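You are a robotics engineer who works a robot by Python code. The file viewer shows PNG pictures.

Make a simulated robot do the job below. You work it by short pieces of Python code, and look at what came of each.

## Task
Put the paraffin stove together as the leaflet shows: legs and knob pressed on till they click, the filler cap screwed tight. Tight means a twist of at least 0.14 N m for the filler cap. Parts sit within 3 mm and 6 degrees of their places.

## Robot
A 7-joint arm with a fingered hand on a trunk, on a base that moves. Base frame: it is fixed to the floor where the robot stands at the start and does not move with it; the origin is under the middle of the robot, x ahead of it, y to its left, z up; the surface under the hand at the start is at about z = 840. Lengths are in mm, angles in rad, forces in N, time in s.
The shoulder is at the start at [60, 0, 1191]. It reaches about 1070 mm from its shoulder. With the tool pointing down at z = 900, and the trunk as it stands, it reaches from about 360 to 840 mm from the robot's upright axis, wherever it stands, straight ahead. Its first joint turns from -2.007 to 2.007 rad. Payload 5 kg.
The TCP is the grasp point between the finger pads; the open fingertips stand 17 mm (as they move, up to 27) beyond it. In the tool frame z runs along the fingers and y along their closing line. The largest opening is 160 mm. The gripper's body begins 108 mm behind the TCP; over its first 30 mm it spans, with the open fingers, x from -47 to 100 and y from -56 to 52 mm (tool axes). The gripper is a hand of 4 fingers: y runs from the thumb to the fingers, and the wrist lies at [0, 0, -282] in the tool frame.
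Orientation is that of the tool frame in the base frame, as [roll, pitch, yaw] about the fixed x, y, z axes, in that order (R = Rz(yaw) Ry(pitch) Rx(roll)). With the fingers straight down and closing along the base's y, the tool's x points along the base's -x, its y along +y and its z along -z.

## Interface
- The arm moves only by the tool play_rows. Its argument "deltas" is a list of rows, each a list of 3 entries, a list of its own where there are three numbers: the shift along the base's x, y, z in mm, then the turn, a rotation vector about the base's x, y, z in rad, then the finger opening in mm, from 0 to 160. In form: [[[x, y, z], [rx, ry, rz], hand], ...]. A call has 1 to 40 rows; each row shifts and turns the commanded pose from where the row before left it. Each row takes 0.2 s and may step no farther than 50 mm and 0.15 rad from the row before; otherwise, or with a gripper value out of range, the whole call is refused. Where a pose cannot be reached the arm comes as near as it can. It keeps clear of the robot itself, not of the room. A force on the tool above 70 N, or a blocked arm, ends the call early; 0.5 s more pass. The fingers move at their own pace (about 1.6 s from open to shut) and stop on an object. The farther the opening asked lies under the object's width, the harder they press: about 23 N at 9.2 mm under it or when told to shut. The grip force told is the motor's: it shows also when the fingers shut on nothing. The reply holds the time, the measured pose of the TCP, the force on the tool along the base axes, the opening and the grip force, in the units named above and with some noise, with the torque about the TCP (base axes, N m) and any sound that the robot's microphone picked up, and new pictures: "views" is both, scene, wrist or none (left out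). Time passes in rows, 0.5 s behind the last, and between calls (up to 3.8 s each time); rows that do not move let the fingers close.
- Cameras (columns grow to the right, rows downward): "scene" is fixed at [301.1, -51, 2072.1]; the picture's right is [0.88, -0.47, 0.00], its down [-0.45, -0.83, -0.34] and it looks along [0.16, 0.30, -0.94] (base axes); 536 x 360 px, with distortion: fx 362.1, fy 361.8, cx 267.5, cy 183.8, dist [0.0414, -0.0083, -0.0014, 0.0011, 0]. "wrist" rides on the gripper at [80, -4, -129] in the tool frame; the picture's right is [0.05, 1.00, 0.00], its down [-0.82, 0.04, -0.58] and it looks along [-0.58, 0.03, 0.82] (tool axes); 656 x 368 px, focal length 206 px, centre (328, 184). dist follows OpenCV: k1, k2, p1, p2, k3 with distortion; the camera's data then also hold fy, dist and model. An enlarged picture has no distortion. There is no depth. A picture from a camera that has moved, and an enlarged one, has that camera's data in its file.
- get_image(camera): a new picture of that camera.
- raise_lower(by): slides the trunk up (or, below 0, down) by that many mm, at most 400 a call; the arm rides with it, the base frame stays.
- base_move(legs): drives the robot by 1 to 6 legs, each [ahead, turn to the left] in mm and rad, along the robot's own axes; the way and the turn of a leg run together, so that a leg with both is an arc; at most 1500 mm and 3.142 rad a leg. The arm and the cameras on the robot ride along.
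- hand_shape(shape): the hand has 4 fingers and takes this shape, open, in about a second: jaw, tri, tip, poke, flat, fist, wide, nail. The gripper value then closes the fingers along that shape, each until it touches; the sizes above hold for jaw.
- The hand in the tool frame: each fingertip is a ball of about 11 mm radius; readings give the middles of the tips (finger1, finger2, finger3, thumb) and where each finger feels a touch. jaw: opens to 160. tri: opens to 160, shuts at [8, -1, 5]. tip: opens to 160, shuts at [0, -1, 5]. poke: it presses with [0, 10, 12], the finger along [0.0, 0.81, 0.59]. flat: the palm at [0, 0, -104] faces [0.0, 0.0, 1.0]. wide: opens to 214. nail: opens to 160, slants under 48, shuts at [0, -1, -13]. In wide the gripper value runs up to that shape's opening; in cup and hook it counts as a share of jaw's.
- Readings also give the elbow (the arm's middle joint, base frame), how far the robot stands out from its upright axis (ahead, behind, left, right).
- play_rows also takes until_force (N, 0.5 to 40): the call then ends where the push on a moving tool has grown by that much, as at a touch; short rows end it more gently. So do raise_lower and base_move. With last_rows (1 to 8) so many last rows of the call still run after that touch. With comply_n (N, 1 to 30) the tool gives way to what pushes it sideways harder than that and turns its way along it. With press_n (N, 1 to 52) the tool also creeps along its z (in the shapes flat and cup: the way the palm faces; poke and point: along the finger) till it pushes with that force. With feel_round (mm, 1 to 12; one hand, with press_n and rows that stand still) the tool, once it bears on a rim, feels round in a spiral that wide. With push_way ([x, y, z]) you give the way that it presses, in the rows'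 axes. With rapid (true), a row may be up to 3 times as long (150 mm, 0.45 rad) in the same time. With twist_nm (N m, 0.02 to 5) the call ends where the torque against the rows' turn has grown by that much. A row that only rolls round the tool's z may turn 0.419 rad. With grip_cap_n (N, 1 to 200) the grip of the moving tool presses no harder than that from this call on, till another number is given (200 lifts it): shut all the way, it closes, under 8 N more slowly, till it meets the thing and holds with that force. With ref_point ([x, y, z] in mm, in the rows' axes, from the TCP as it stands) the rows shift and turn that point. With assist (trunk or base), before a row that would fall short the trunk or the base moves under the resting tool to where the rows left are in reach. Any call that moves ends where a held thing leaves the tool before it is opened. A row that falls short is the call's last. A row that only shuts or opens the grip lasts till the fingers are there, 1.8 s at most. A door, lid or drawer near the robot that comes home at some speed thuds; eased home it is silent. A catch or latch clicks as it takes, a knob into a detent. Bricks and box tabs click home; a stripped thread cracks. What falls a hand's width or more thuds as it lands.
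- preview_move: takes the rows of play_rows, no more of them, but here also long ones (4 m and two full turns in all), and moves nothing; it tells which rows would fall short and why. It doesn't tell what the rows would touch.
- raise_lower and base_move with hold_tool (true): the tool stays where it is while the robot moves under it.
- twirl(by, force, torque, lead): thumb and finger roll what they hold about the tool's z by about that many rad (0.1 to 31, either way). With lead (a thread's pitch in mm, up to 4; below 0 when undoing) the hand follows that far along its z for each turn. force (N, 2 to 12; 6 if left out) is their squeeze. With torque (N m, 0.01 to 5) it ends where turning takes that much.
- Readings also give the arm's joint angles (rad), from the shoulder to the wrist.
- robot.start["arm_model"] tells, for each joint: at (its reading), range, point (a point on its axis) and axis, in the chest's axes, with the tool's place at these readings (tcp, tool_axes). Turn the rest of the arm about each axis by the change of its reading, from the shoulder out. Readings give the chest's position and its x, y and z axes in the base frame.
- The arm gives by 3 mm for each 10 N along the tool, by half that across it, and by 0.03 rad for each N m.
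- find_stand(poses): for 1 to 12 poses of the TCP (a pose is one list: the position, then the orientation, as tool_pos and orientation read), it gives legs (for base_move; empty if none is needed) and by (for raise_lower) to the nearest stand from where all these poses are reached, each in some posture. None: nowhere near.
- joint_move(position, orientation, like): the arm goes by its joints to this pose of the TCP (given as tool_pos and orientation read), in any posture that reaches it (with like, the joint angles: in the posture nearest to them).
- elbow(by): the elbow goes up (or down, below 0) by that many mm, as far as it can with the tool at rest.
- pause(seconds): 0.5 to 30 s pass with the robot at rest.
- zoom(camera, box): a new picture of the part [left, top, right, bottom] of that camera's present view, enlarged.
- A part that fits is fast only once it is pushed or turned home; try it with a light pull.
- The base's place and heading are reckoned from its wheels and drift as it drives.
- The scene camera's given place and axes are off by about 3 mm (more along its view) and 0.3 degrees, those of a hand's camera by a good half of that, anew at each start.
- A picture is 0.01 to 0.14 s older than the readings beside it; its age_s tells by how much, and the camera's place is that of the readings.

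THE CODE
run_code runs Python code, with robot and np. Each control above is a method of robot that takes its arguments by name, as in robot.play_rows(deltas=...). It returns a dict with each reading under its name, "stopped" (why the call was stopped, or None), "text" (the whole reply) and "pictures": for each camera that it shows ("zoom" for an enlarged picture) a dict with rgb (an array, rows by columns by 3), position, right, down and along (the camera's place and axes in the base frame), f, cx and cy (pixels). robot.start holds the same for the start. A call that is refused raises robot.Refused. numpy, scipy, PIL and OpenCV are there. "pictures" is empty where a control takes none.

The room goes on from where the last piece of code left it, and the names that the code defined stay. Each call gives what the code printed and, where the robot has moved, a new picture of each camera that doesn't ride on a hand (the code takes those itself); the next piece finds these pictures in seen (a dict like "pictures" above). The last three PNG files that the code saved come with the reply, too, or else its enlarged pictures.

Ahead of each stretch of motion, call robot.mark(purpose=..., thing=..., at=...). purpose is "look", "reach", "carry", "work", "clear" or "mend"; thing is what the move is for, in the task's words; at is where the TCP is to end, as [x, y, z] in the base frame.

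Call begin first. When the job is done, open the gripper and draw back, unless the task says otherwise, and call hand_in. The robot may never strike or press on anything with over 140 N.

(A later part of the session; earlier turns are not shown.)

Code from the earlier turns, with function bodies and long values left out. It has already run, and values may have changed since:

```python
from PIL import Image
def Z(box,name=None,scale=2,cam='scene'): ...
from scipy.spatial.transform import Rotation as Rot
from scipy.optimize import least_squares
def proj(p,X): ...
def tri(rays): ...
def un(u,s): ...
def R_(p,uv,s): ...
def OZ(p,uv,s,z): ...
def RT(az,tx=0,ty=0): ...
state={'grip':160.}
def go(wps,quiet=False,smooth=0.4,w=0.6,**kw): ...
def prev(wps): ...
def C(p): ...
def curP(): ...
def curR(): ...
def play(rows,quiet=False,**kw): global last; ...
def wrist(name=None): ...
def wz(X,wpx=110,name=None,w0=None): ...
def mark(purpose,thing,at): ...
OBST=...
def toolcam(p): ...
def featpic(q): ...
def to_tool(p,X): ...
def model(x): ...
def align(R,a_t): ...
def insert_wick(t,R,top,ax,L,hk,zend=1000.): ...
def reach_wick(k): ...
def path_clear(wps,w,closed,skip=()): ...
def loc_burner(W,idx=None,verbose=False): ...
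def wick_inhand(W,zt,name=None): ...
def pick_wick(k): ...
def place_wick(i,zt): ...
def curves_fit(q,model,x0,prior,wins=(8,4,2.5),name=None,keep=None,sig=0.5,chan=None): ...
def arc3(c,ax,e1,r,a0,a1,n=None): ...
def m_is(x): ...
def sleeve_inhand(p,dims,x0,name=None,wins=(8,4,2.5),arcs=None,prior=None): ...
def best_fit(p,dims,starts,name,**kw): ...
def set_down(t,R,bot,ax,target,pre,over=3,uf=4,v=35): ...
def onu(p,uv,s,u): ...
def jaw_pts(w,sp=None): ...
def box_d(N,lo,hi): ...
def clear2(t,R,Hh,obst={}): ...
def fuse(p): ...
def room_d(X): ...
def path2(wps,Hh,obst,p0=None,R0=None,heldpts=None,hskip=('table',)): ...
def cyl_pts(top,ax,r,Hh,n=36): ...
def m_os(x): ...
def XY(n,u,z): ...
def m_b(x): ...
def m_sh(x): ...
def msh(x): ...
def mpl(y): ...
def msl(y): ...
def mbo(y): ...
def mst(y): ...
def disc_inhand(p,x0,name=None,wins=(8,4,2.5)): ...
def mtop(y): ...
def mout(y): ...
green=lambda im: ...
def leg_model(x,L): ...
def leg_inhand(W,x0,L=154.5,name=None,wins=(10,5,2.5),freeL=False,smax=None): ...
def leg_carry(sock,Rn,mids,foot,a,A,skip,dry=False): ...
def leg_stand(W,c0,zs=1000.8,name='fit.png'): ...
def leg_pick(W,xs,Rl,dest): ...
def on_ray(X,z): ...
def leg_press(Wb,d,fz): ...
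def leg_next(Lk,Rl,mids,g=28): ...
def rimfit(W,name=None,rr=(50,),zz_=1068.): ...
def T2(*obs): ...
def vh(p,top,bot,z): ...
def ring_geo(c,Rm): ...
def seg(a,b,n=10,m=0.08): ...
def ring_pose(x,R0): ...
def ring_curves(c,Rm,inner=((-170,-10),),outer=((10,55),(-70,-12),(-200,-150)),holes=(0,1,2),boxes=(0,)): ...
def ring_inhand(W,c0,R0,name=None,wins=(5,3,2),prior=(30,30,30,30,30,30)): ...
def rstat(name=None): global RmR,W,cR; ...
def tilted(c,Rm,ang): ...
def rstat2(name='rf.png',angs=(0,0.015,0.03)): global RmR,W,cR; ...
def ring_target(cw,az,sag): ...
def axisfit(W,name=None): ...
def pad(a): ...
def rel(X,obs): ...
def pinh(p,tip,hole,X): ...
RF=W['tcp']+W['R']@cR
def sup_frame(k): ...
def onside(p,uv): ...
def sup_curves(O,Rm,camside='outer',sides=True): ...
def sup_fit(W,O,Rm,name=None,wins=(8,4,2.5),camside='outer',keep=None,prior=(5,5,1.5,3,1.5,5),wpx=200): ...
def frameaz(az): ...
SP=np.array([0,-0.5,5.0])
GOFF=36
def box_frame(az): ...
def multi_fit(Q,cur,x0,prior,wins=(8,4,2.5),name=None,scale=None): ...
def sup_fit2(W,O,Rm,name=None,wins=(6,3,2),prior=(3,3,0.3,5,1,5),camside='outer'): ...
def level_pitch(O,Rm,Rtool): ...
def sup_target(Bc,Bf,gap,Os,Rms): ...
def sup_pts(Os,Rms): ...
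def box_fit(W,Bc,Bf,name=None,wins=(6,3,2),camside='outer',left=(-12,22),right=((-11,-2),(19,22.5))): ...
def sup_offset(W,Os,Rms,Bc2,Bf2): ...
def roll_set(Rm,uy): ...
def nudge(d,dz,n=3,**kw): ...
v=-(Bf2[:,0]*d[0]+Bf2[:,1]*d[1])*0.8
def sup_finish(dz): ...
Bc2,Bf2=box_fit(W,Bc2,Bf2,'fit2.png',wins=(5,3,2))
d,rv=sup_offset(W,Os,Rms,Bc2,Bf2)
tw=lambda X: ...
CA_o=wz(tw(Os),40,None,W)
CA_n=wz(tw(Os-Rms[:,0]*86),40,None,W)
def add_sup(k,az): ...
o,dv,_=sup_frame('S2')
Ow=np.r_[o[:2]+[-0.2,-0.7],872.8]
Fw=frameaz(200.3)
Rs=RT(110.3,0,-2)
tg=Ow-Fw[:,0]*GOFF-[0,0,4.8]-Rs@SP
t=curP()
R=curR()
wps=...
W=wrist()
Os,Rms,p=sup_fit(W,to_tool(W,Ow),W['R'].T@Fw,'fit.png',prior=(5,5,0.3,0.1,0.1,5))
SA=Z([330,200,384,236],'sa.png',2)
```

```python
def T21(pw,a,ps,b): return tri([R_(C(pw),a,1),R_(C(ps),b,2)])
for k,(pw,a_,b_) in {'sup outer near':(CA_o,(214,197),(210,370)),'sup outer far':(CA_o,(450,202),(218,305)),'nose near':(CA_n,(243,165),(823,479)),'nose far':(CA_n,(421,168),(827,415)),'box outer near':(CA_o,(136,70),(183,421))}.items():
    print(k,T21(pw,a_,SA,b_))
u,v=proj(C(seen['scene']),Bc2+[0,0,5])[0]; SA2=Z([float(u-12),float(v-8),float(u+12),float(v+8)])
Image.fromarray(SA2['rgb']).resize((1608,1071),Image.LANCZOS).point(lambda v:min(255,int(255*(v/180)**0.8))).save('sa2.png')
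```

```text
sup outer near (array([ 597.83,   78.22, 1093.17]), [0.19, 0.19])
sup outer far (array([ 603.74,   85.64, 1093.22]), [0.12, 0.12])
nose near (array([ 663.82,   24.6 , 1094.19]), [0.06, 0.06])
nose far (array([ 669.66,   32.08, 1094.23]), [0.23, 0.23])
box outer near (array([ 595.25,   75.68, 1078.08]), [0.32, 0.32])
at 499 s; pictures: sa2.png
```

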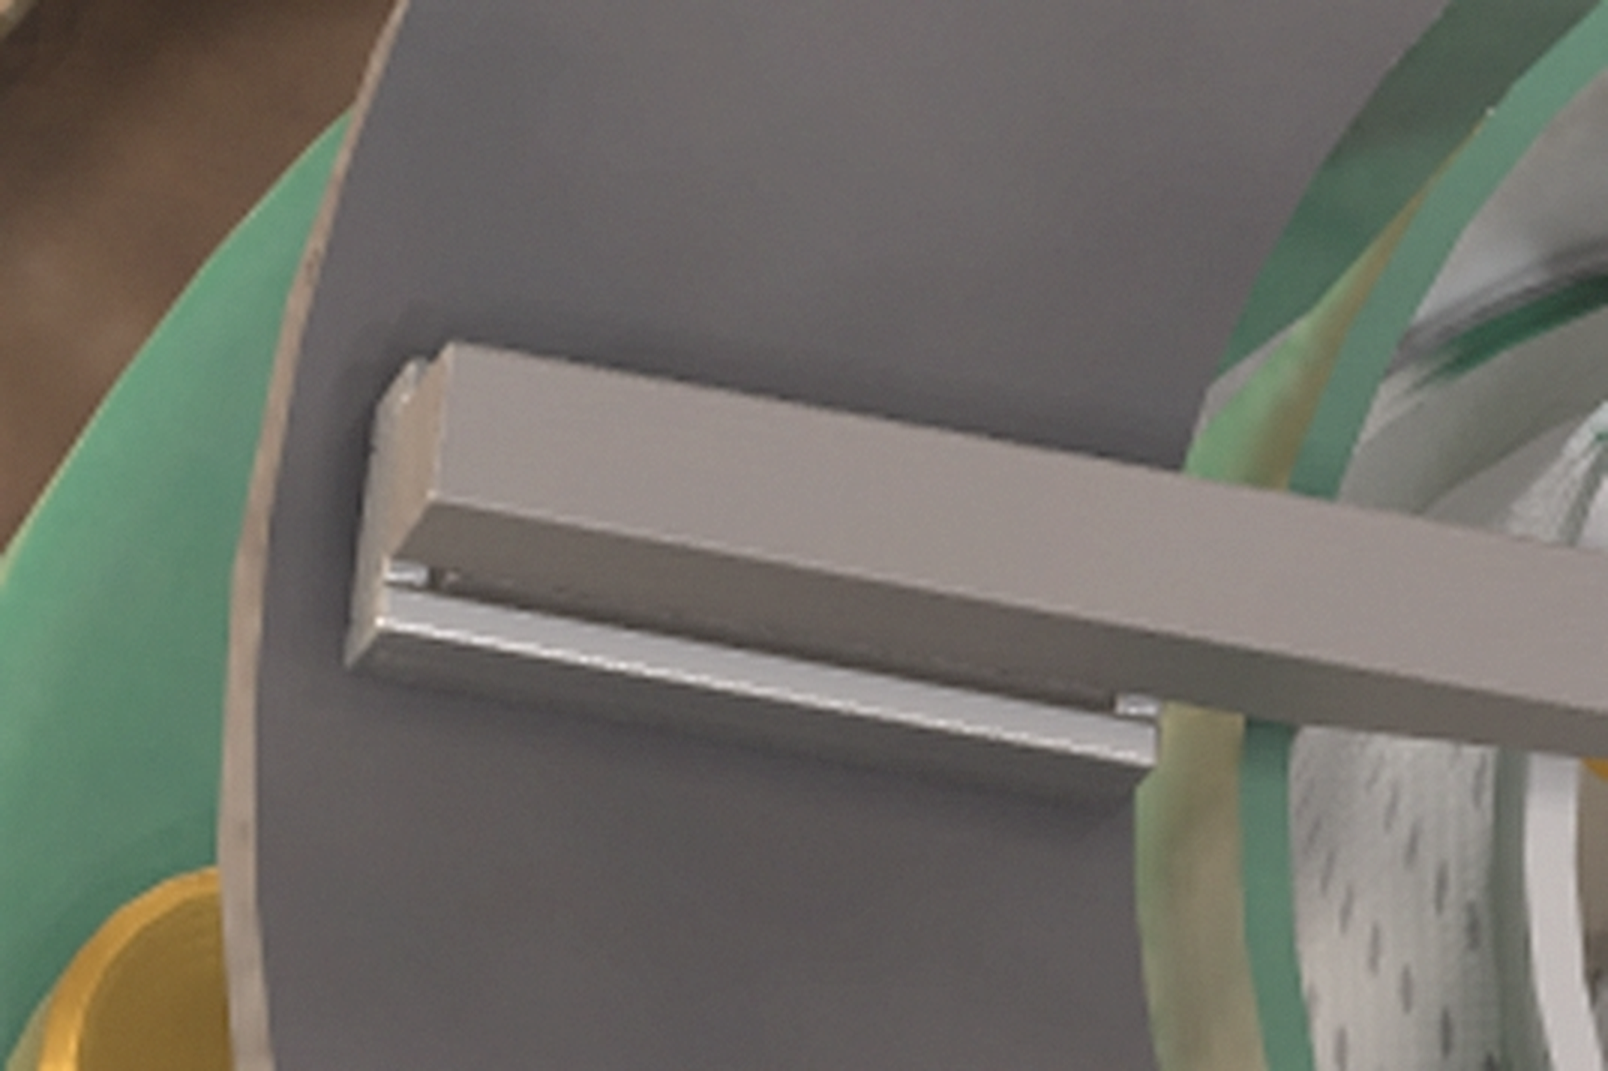

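```python
def sup_pick(W,Os,Rms,Rs,dest,camside='outer',goff=36):
    Ow=W['tcp']+W['R']@Os; Ow[2]=872.8; Fw=W['R']@Rms; e=Fw[:,0]*[1,1,0]; e/=np.linalg.norm(e); Fw=np.c_[e,np.cross([0,0,1.],e),[0,0,1.]]
    tg=Ow-e*goff-[0,0,4.6]-Rs@SP; mark('reach','pan support',tg); state['pose']=(W['tcp'],W['R'])
    r=go([(tg+[0,0,28],Rs,26,50),(tg,Rs,26,40)],smooth=0.3,until_force=3)
    W=wrist(); O,Rm,p=sup_fit(W,to_tool(W,Ow),W['R'].T@Fw,'fit0.png',prior=(5,5,0.5,0.1,0.1,5),camside=camside)
    if r['stopped'] or abs(O[1])>3.5 or not(-2.5<O[2]<2): print('CHECK'); return None
    r=play([[[0,0,0],[0,0,0],0]]*3,grip_cap_n=14)
    mark('carry','pan support',dest)
    r=go([(curP()+[0,0,22],None,None,45)],smooth=0.3,until_force=6)
    W=wrist(); O[1]=-0.9
    O,Rm,p=sup_fit(W,O,Rm,None,prior=(3,3,0.1,0.1,0.05,5),camside=camside)
    return sup_fit2(W,O,Rm,'fit.png',prior=(3,3,0.1,5,0.05,5),camside=camside)
Bc,Bf=box_frame(21.1)
res=sup_pick(W,Os,Rms,Rs,Bc+[0,0,15]-Bf[:,0]*13)
if res:
    Os,Rms=res; th,Rb=sup_target(Bc,Bf,4.5,Os,Rms)
    wps=[(np.array([575,275,1010.]),RT(70,0,-2),None,150),(np.array([640,235,1128.]),RT(20,0,-2),None,150),(np.array([745,120,1136.]),RT(-38,0,-2),None,150),(th+[-3,8,18],Rb,None,150),(th,Rb,None,50)]
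    print(path2(wps,jaw_pts(10)[:-1],OBST,heldpts=sup_pts(Os,Rms))); print(path2(wps,np.array([[0,0,-282,50.],[80,0,-140,25]]),OBST)); prev(wps+[(th-[0,0,16],Rb,None,50)])
```

```text
{'time_s': 501.2, 'tool_pos': [556.3, 288.5, 872.6], 'orientation': [3.109, -0.001, -2.79], 'contact_force': [-0.7, -0.4, 0.2], 'moment': [0.01, 0.01, 0.03], 'grip_width': 25.5, 'finger_force': 0.1, 'stopped': None}
 support O [36.85 -1.15 -1.06] out [1.0, -0.004, 0.001] up [0.001, 0.032, -0.999] 0.52 150
{'time_s': 503.1, 'tool_pos': [556.2, 288.4, 872.6], 'orientation': [3.109, 0.0, -2.79], 'contact_force': [0.6, 0.2, 0.3], 'moment': [0.04, -0.01, 0.02], 'grip_width': 5.1, 'finger_force': 14.1, 'stopped': None}
   mean force: [0.19, -0.01, 0.37] | touch: [[29.6, 4.6, 4.8], [0.4, 3.8, 5.9], [-30.5, 3.1, 6.1], [0.4, -6.7, 5.0]]
{'time_s': 504.8, 'tool_pos': [555.5, 287.7, 893.5], 'orientation': [3.109, 0.0, -2.79], 'contact_force': [0.3, -0.3, -0.1], 'moment': [0.0, 0.0, 0.01], 'grip_width': 5.2, 'finger_force': 13.7, 'stopped': None}
   touch: [[29.4, 4.0, 5.5], [-0.6, 4.5, 5.9], [-30.3, 3.4, 6.4], [0.3, -5.7, 5.4]]
 support O [36.65  0.57 -1.04] out [1.0, 0.018, 0.002] up [0.001, 0.032, -0.999] 0.32 148
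 support O [36.51  0.55 -1.03] out [1.0, 0.017, 0.002] up [0.001, 0.066, -0.998] 0.27 [127, 50] tab foot [12.49 -1.6  25.16]
[(4.3, 'held-bB0', [790.0, 35.0, 1107.0]), (4.3, 'held-bB1', [790.0, 35.0, 1107.0]), (4.3, 'held-bB2', [790.0, 35.0, 1107.0]), (11.0, 'bB0', [790.0, 35.0, 1107.0]), (12.2, 'bB1', [790.0, 35.0, 1107.0])]
[(17.9, 'red', [777.0, 61.0, 1127.0]), (149.2, 'bB2', [790.0, 35.0, 1107.0]), (153.3, 'bB1', [790.0, 35.0, 1107.0]), (158.5, 'bB0', [790.0, 35.0, 1107.0]), (158.5, 'ring', [557.0, 287.0, 897.0])]
every row is in reach
fingertips at the last pose, as now bent (base frame): [[822.0, 34.0, 1087.0], [793.0, 24.0, 1087.0], [766.0, 12.0, 1087.0], [783.0, 50.0, 1087.0]]
at 505 s; pictures: scene, fit0.png, fit.png
```

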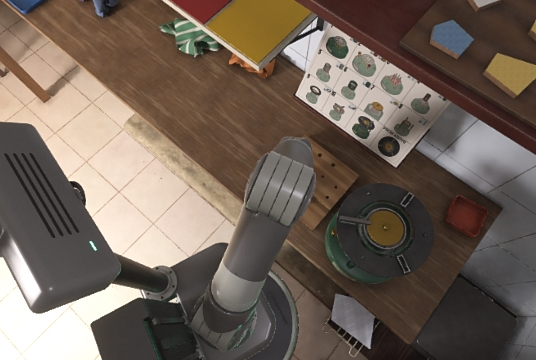

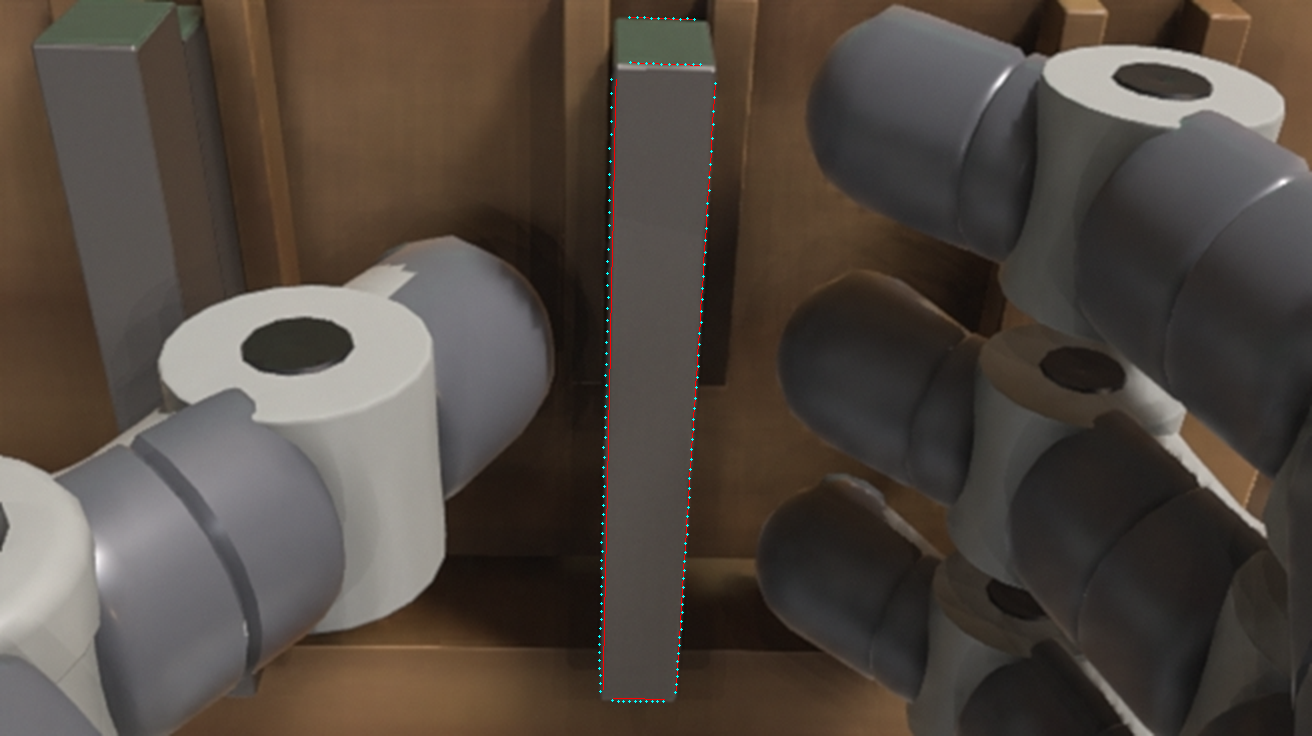

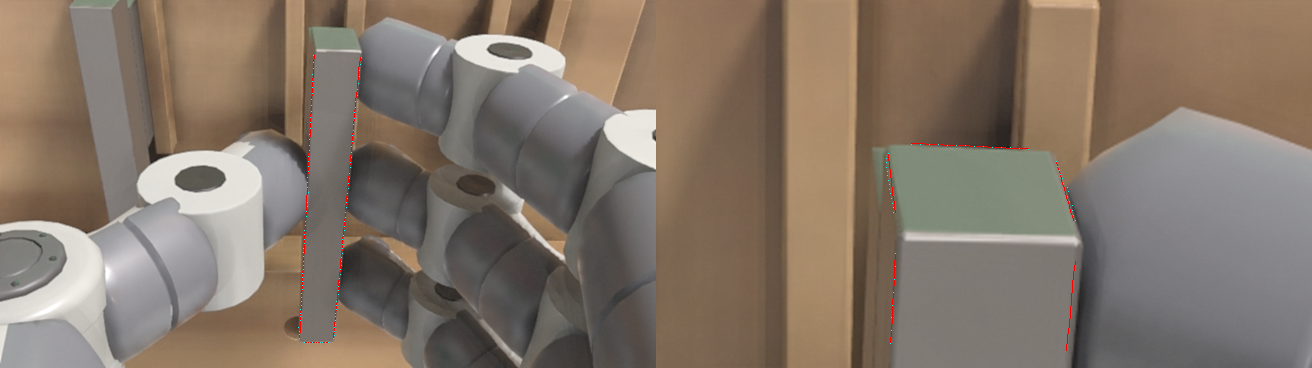

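```python
Os[1]=0.8; Rms=roll_set(Rms,0.076); th,Rb=sup_target(Bc,Bf,4.5,Os,Rms)
wps=[(np.array([575,275,1010.]),RT(70,0,-3),None,150),(np.array([640,235,1128.]),RT(20,0,-4),None,150),(np.array([742,118,1132.]),RT(-38,0,-4),None,150),(th+[-3,8,17],Rb,None,150),(th,Rb,None,50)]
print(path2(wps,jaw_pts(10)[:-1],OBST,heldpts=sup_pts(Os,Rms))); print(path2(wps,np.array([[0,0,-282,50.],[80,0,-140,25]]),OBST))
r=go(wps,smooth=0.5,w=0.7)
W=wrist('w.png')
def endpics(W,Os,Rms):
    tw=lambda X:W['tcp']+W['R']@X
    a=wz(tw(Os-Rms[:,2]*10),50,None,W); b=wz(tw(Os-Rms[:,0]*84),50,None,W)
    Image.fromarray(np.vstack([a['rgb'],b['rgb']])).resize((1312,1472),Image.LANCZOS).point(lambda v:min(255,int(255*(v/220)**0.7))).save('ends.png'); return a,b
Ea,Eb=endpics(W,Os,Rms)
Bc2,Bf2=box_fit(W,Bc,Bf,'fit2.png'); d,rv=sup_offset(W,Os,Rms,Bc2,Bf2)
```

```text
[(4.3, 'held-bB0', [789.0, 35.0, 1107.0]), (4.3, 'held-bB1', [789.0, 35.0, 1107.0]), (4.3, 'held-bB2', [789.0, 35.0, 1107.0]), (10.8, 'bB0', [789.0, 35.0, 1107.0]), (12.1, 'bB1', [789.0, 35.0, 1107.0])]
[(19.4, 'red', [784.0, 47.0, 1122.0]), (149.2, 'bB2', [789.0, 35.0, 1107.0]), (153.3, 'bB1', [789.0, 35.0, 1107.0]), (158.5, 'bB0', [789.0, 35.0, 1107.0]), (158.5, 'ring', [557.0, 287.0, 897.0])]
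{'time_s': 510.5, 'tool_pos': [788.3, 36.0, 1107.7], 'orientation': [3.064, -0.005, 0.388], 'contact_force': [-0.8, 1.0, -1.1], 'moment': [-0.03, 0.01, -0.02], 'grip_width': 5.1, 'finger_force': 14.1, 'stopped': None}
   touch: [[31.0, 3.2, 4.7], [-0.1, 3.6, 4.9], [-30.2, 3.4, 6.0], [0.4, -5.9, 4.5]]
 box [ 800.96   39.07 1077.09   -1.3 ] 0.36 [62, 54]
 tab - slot (out, side, up) [1.85 0.95 5.14] turn (roll,pitch,yaw) deg [-0.1  -0.24  0.92]
at 510 s; pictures: scene, w.png, ends.png, fit2.png
```

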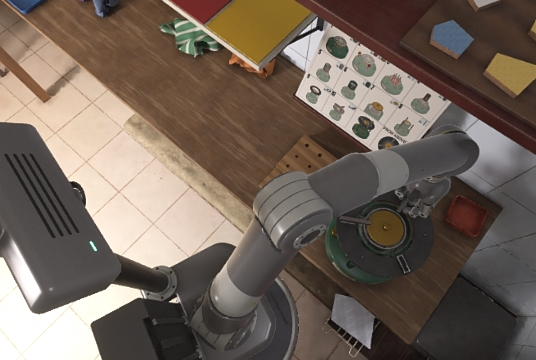

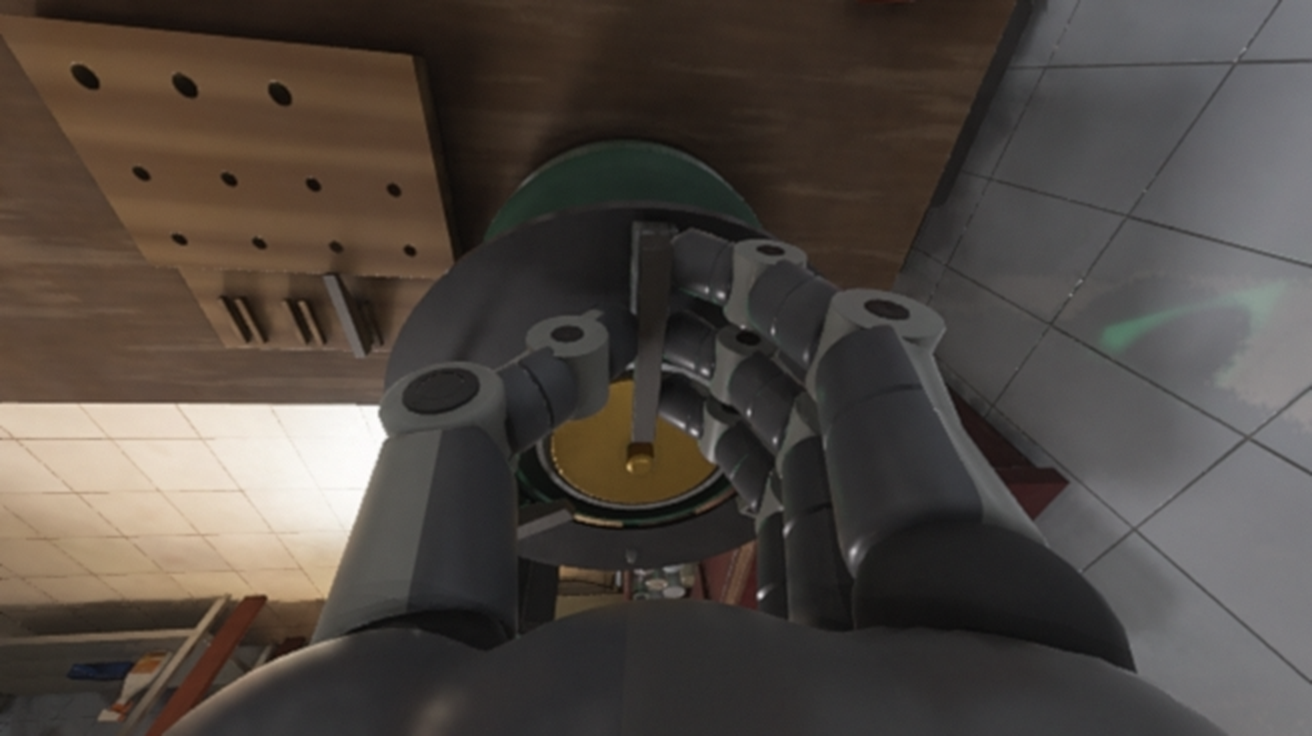

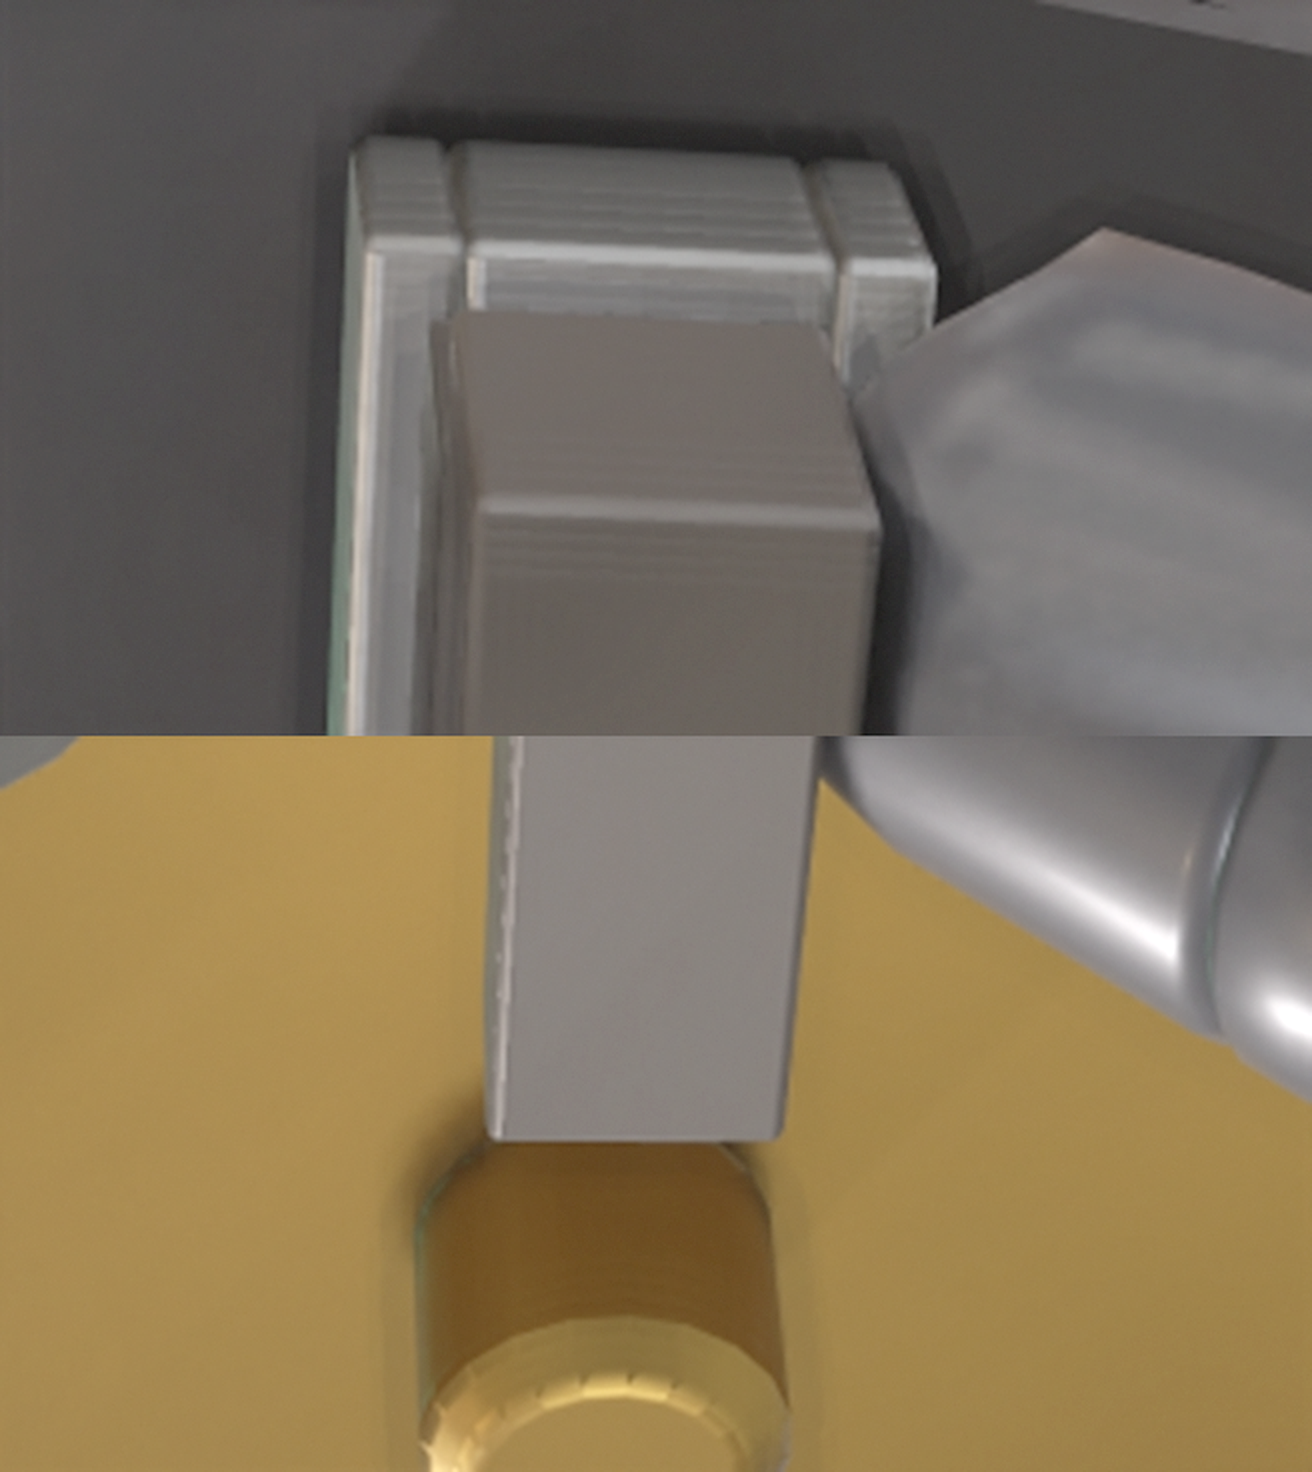

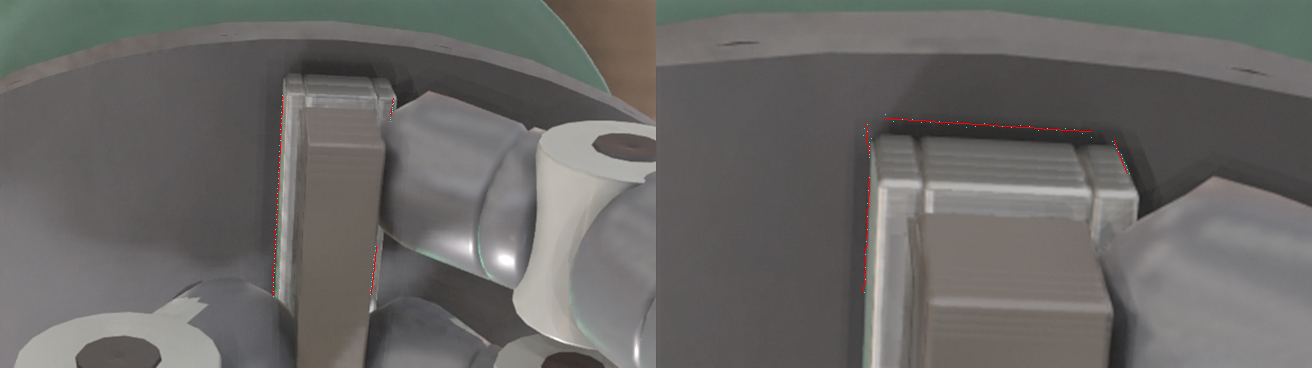

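```python
def pt_res(q,X,uv): return proj(q,X)[0]-np.array([un(uv[0],2),un(uv[1],2)])
def ln_res(q,X1,X2,uv):
    a,b=proj(q,np.array([X1,X2])); t=(b-a)/np.linalg.norm(b-a); v=np.array([un(uv[0],2),un(uv[1],2)])-a; return np.array([v[0]*t[1]-v[1]*t[0]])
def sup_pts_fit(Os,Rms,pts,lines=(),prior=(3,3,0.05,10,0.03,5)):
    x0=np.r_[Os,0,0,0]
    def res(x):
        O,Rm=ring_pose(x,Rms); X=lambda s,t,z:O-Rm[:,0]*s+Rm[:,1]*t-Rm[:,2]*z
        return np.concatenate([pt_res(toolcam(p),X(*m),uv)/2 for p,m,uv in pts]+[ln_res(toolcam(p),X(*m1),X(*m2),uv)/2 for p,m1,m2,uv in lines]+[(x-x0)/np.array(prior)])
    so=least_squares(res,x0); O,Rm=ring_pose(so.x,Rms); print(' support O',O,'out',np.round(Rm[:,0],3).tolist(),'up',np.round(Rm[:,2],3).tolist(),'res',np.round(so.fun[:-6]*2,1).tolist()); return O,Rm
def box_pts_fit(W,Bc,Bf,pts,lines=(),syaw=0.5):
    def cam(p):
        q=dict(p); q['position']=W['position']; q['right'],q['down'],q['along']=W['right'],W['down'],W['along']; return C(q)
    def res(x):
        F=Rot.from_rotvec([0,0,x[3]/100]).as_matrix()@Bf; X=lambda s,t,z:x[:3]+F[:,0]*s+F[:,1]*t-F[:,2]*z
        return np.concatenate([pt_res(cam(p),X(*m),uv)/2 for p,m,uv in pts]+[ln_res(cam(p),X(*m1),X(*m2),uv)/2 for p,m1,m2,uv in lines]+[[(x[2]-1077.1)/0.05,x[3]/syaw]])
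    so=least_squares(res,np.r_[Bc,0]); x=so.x; print(' box',x,'res',np.round(so.fun[:-2]*2,1).tolist()); return x[:3],Rot.from_rotvec([0,0,x[3]/100]).as_matrix()@Bf
h=4.85
Os,Rms=sup_pts_fit(Os,Rms,[(Ea,(0,h,0),(480,503)),(Ea,(0,-h,0),(881,522)),(Ea,(0,h,14),(453,311)),(Ea,(0,-h,14),(818,325)),(Ea,(4,h,26),(431,323)),(Eb,(86,h,0),(501,404)),(Eb,(86,-h,0),(783,406))],[(Ea,(4,h,26),(44,h,26),(413,735))])
Bc2,Bf2=box_pts_fit(W,Bc,Bf,[(Ea,(23.25,8.45,0),(366,241)),(Ea,(23.25,-8.45,0),(938,264)),(Ea,(23.25,8.45,10.5),(355,136)),(Ea,(23.25,-8.45,10.5),(889,160))],[(Ea,(23,8.45,0),(0,8.45,0),(346,735)),(Ea,(23,8.45,10.5),(0,8.45,10.5),(329,735))])
d,rv=sup_offset(W,Os,Rms,Bc2,Bf2)
```

```text
support O [36.4   0.62 -1.  ] out [1.0, 0.019, 0.002] up [0.001, 0.073, -0.997] res [0.2, -3.4, -1.6, -4.0, 1.1, 1.4, 1.6, 3.2, -0.5, -0.6, -1.6, 4.2, 2.0, 2.8, 1.2]
 box [ 800.51   37.99 1077.1     0.21] res [-0.9, -1.5, -0.9, 0.4, -1.4, 0.0, 3.1, 1.3, 0.4, -0.6]
 tab - slot (out, side, up) [2.58 1.91 5.09] turn (roll,pitch,yaw) deg [-0.3  -0.25 -0.05]
at 510 s; pictures: none, as the robot has not moved
```

```python
r=nudge(d*[0.88,0.88,1],d[2]-1.6,until_force=2.5)
W=wrist(); Ea,Eb=endpics(W,Os,Rms)
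def overlay(p,name,Bc,Bf):
    q=dict(p); q['position']=W['position']; q['right'],q['down'],q['along']=W['right'],W['down'],W['along']; q=C(q)
    I=Image.fromarray(p['rgb']).resize((1312,736),Image.LANCZOS).point(lambda v:min(255,int(255*(v/220)**0.7))); I.save(name)
overlay(Ea,'ea.png',Bc2,Bf2)
import os; os.remove('ends.png')
```

```text
{'time_s': 511.4, 'tool_pos': [787.1, 31.9, 1104.2], 'orientation': [3.062, -0.005, 0.388], 'contact_force': [0.0, -0.9, -0.9], 'moment': [0.01, 0.0, 0.04], 'grip_width': 5.1, 'finger_force': 13.3, 'stopped': None}
   touch: [[30.2, 4.1, 5.2], [0.1, 4.0, 4.7], [-30.7, 2.5, 6.0], [-0.3, -6.1, 4.9]]
at 511 s; pictures: scene, ea.png
```

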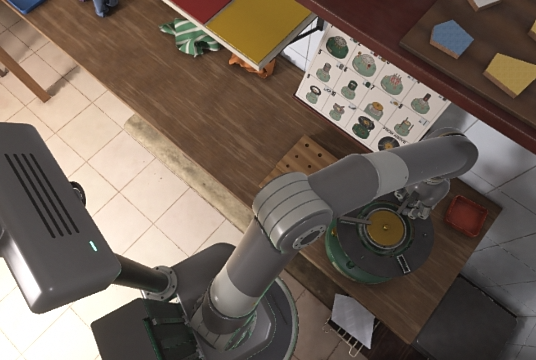

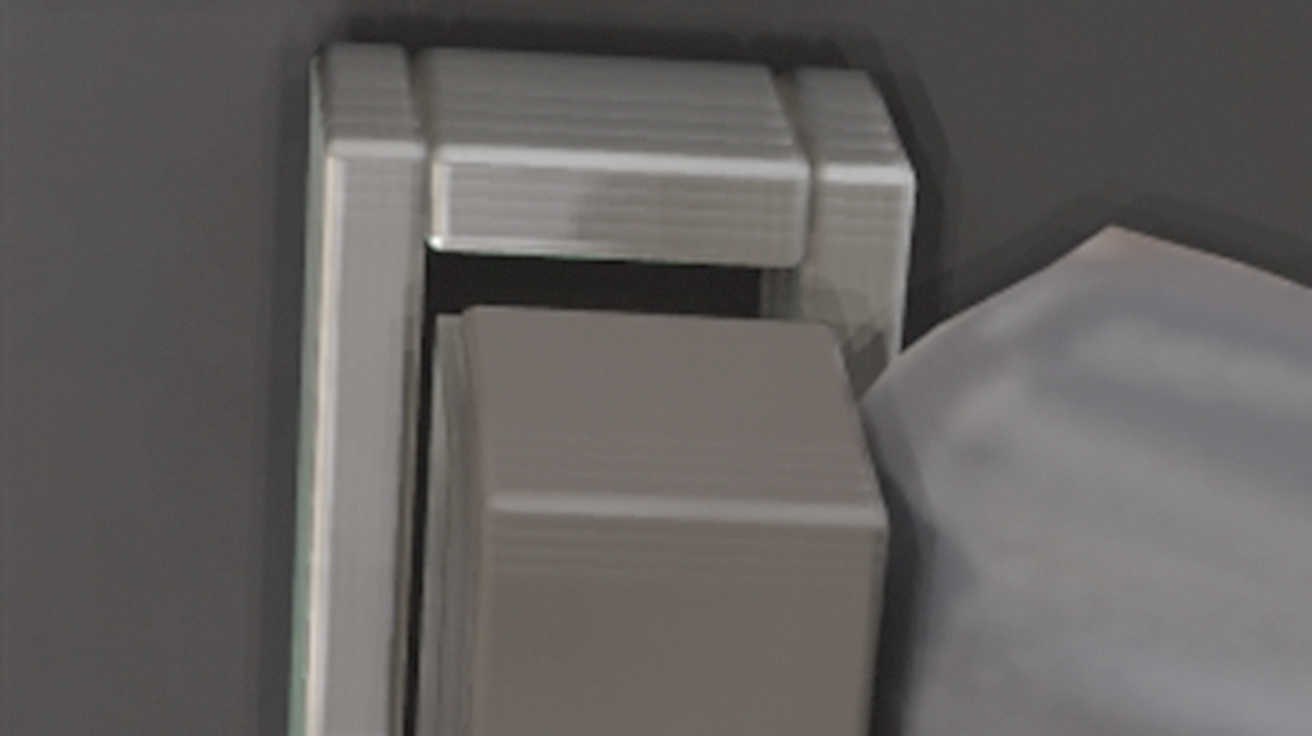

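```python
Os,Rms=sup_pts_fit(Os,Rms,[(Ea,(0,h,0),(488,499)),(Ea,(0,-h,0),(888,518)),(Ea,(0,h,14),(461,306)),(Ea,(0,-h,14),(827,323)),(Ea,(4,h,26),(437,315))],[(Ea,(4,h,26),(44,h,26),(418,735))],prior=(3,3,0.05,10,0.03,0.05))
Bc2,Bf2=box_pts_fit(W,Bc2,Bf2,[(Ea,(23.25,8.45,0),(327,145)),(Ea,(23.25,-8.45,0),(917,174)),(Ea,(23.25,8.45,10.5),(314,42)),(Ea,(23.25,-8.45,10.5),(866,69))],[(Ea,(23,8.45,0),(0,8.45,0),(304,735))])
d,rv=sup_offset(W,Os,Rms,Bc2,Bf2)
q=dict(Ea); q['position']=W['position']; q['right'],q['down'],q['along']=W['right'],W['down'],W['along']
sc_=OZ(C(q),(427,247),2,1077.0); tc_=OZ(C(q),(437,315),2,1077.1+d[2]); print('corner gap',Bf2.T@(sc_-tc_),'slot corner',Bf2.T@(sc_-Bc2))
```

```text
support O [36.41  0.63 -1.01] out [1.0, 0.019, 0.002] up [0.001, 0.075, -0.997] res [0.3, -2.8, -0.9, -3.6, 0.7, 2.5, 0.7, 2.6, -0.3, 1.9, 0.6]
 box [ 801.41   37.37 1077.1     0.02] res [-1.3, -0.8, -1.6, -0.9, -0.2, 0.6, 3.2, 1.3, -0.1]
 tab - slot (out, side, up) [-0.84  0.34  1.99] turn (roll,pitch,yaw) deg [-0.33 -0.23  0.01]
corner gap [ 1.29  0.25 -2.09] slot corner [20.45  5.4  -0.1 ]
at 511 s; pictures: none, as the robot has not moved
```

```python
v=Bf2[:,0]*0.7-Bf2[:,1]*0.28
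r=play([[[float(v[0]),float(v[1]),-0.5],[0,0,0],0]]+[[[0,0,-1.0],[0,0,0],0]]*4+[[[0,0,0],[0,0,0],0]]*2,until_force=2)
W=wrist(); Ea,Eb=endpics(W,Os,Rms); os.remove('ends.png'); overlay(Ea,'ea.png',Bc2,Bf2)
d,rv=sup_offset(W,Os,Rms,Bc2,Bf2)
```

```text
{'time_s': 513.0, 'tool_pos': [786.2, 32.4, 1098.9], 'orientation': [3.062, -0.005, 0.388], 'contact_force': [-0.5, 0.5, -1.4], 'moment': [-0.02, 0.01, -0.02], 'grip_width': 5.1, 'finger_force': 13.9, 'stopped': None}
   mean force: [-0.08, -0.32, -0.86] | touch: [[30.9, 4.0, 5.1], [-0.2, 3.5, 4.6], [-30.1, 2.9, 6.3], [0.1, -5.7, 5.2]]
 tab - slot (out, side, up) [-1.13  1.29 -3.06] turn (roll,pitch,yaw) deg [-0.28 -0.27 -0.07]
at 513 s; pictures: scene, ea.png
```

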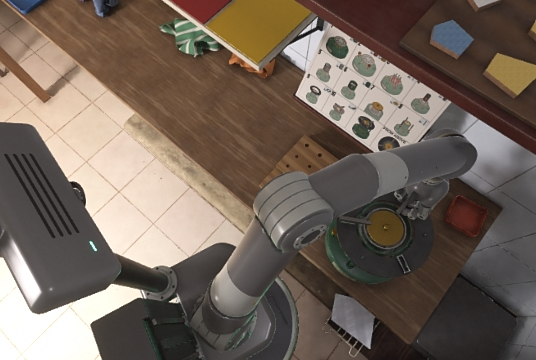

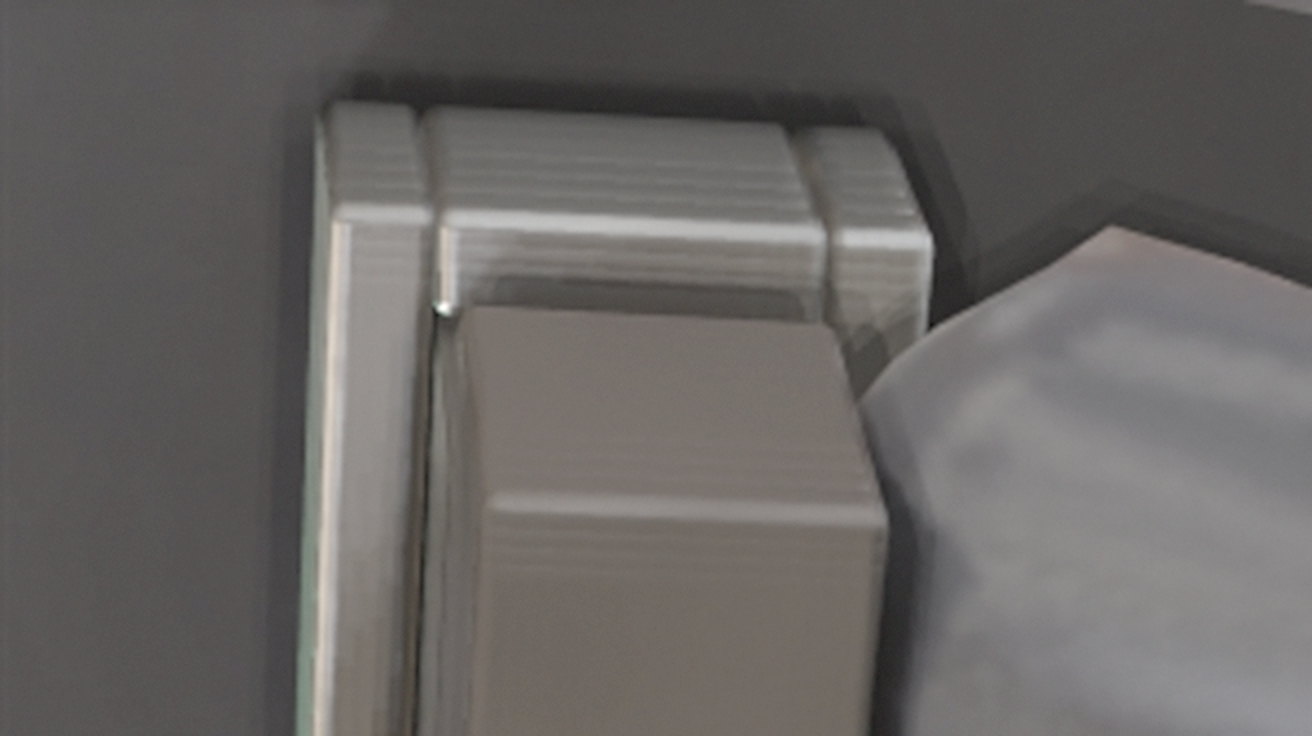

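```python
r=sup_finish(6.2)
W=wrist(); tw=lambda X:W['tcp']+W['R']@X
CB_o=wz(tw(Os),40,None,W); CB_n=wz(tw(Os-Rms[:,0]*86),40,None,W)
Image.fromarray(np.hstack([CB_o['rgb'],CB_n['rgb']])).point(lambda v:min(255,int(255*(v/220)**0.7))).save('cb.png')
add_sup('B',21.1)
o,dv,_=sup_frame('S3'); Ow=np.array([541.9,222.3,872.8]); Fw=frameaz(200.2); Rs=RT(-69.8,0,-2)
tg=Ow-Fw[:,0]*GOFF-[0,0,4.8]-Rs@SP
t=curP(); R=curR()
r=go([(t+[0,0,34],R,22,80)],smooth=0.25,quiet=True)
mark('reach','pan support',tg)
wps=[(np.array([700,170,1128.]),Rs,26,200),(np.array([600,262,1085.]),Rs,26,200),(tg+[0,14,110],Rs,26,180),(tg+[0,0,45],Rs,26,130)]
print(path2(wps,jaw_pts(26),OBST)); print(path2([(tg,Rs,26,50)],jaw_pts(26),OBST,p0=tg+[0,0,45],R0=Rs)); prev(wps+[(tg,Rs,26,50)])
```

```text
{'time_s': 514.4, 'tool_pos': [788.3, 32.7, 1094.6], 'orientation': [3.062, -0.005, 0.388], 'contact_force': [-1.1, -0.3, -0.9], 'moment': [-0.01, 0.03, -0.02], 'grip_width': 5.1, 'finger_force': 13.7, 'stopped': None}
   touch: [[29.6, 3.9, 5.1], [-0.4, 4.0, 5.2], [-30.2, 3.3, 5.7], [0.3, -6.5, 5.0]]
[(-6.5, 'red', [785.0, 37.0, 1127.0]), (17.4, 'supB0', [774.0, 53.0, 1127.0]), (17.4, 'supB1', [774.0, 53.0, 1127.0]), (17.5, 'supB2', [774.0, 53.0, 1127.0]), (17.5, 'supB3', [774.0, 53.0, 1127.0])]
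[(13.1, 'table', [576.0, 234.0, 873.0]), (63.8, 'tank', [576.0, 234.0, 873.0]), (78.2, 'ring', [576.0, 234.0, 901.0]), (84.1, 'cap', [576.0, 234.0, 878.0]), (94.8, 'supA5', [576.0, 234.0, 873.0])]
every row is in reach
fingertips at the last pose, as now bent (base frame): [[611.0, 225.0, 868.0], [582.0, 215.0, 868.0], [554.0, 204.0, 867.0], [567.0, 257.0, 869.0]]
at 517 s; pictures: scene, cb.png
```

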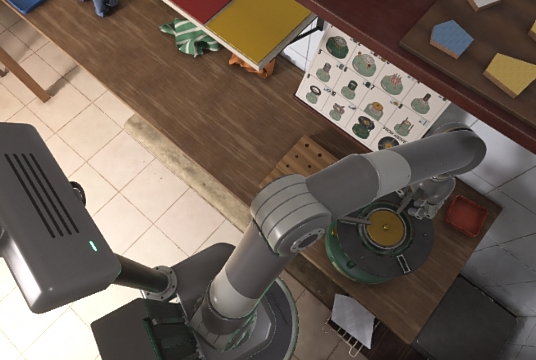

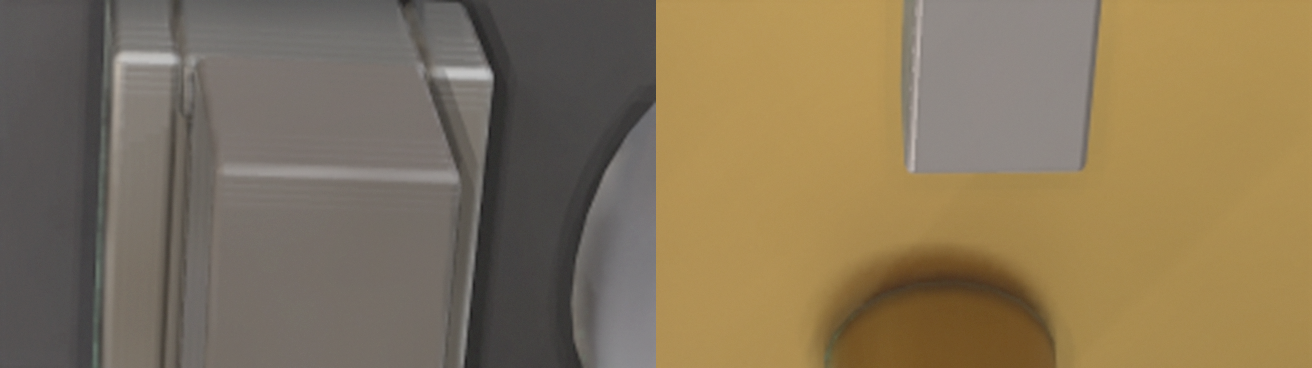

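```python
r=go(wps,smooth=0.5)
W=wrist(); Os,Rms,p=sup_fit(W,to_tool(W,Ow),W['R'].T@Fw,'fit.png',prior=(5,5,0.3,0.1,0.1,5),camside='nose',wpx=220); print(tw(Os))
SA=Z([380,185,434,221],'sa.png',2)
```

```text
{'time_s': 520.4, 'tool_pos': [574.8, 236.7, 918.1], 'orientation': [3.102, 0.0, 0.355], 'contact_force': [0.7, 0.2, 0.4], 'moment': [0.0, -0.02, -0.03], 'grip_width': 25.0, 'finger_force': 0.0, 'stopped': None}
 support O [-38.44  -0.94  45.17] out [-1.0, -0.001, 0.001] up [-0.001, 0.039, -0.999] 0.62 140
[541.14 223.39 873.01]
at 520 s; pictures: scene, fit.png, sa.png
```

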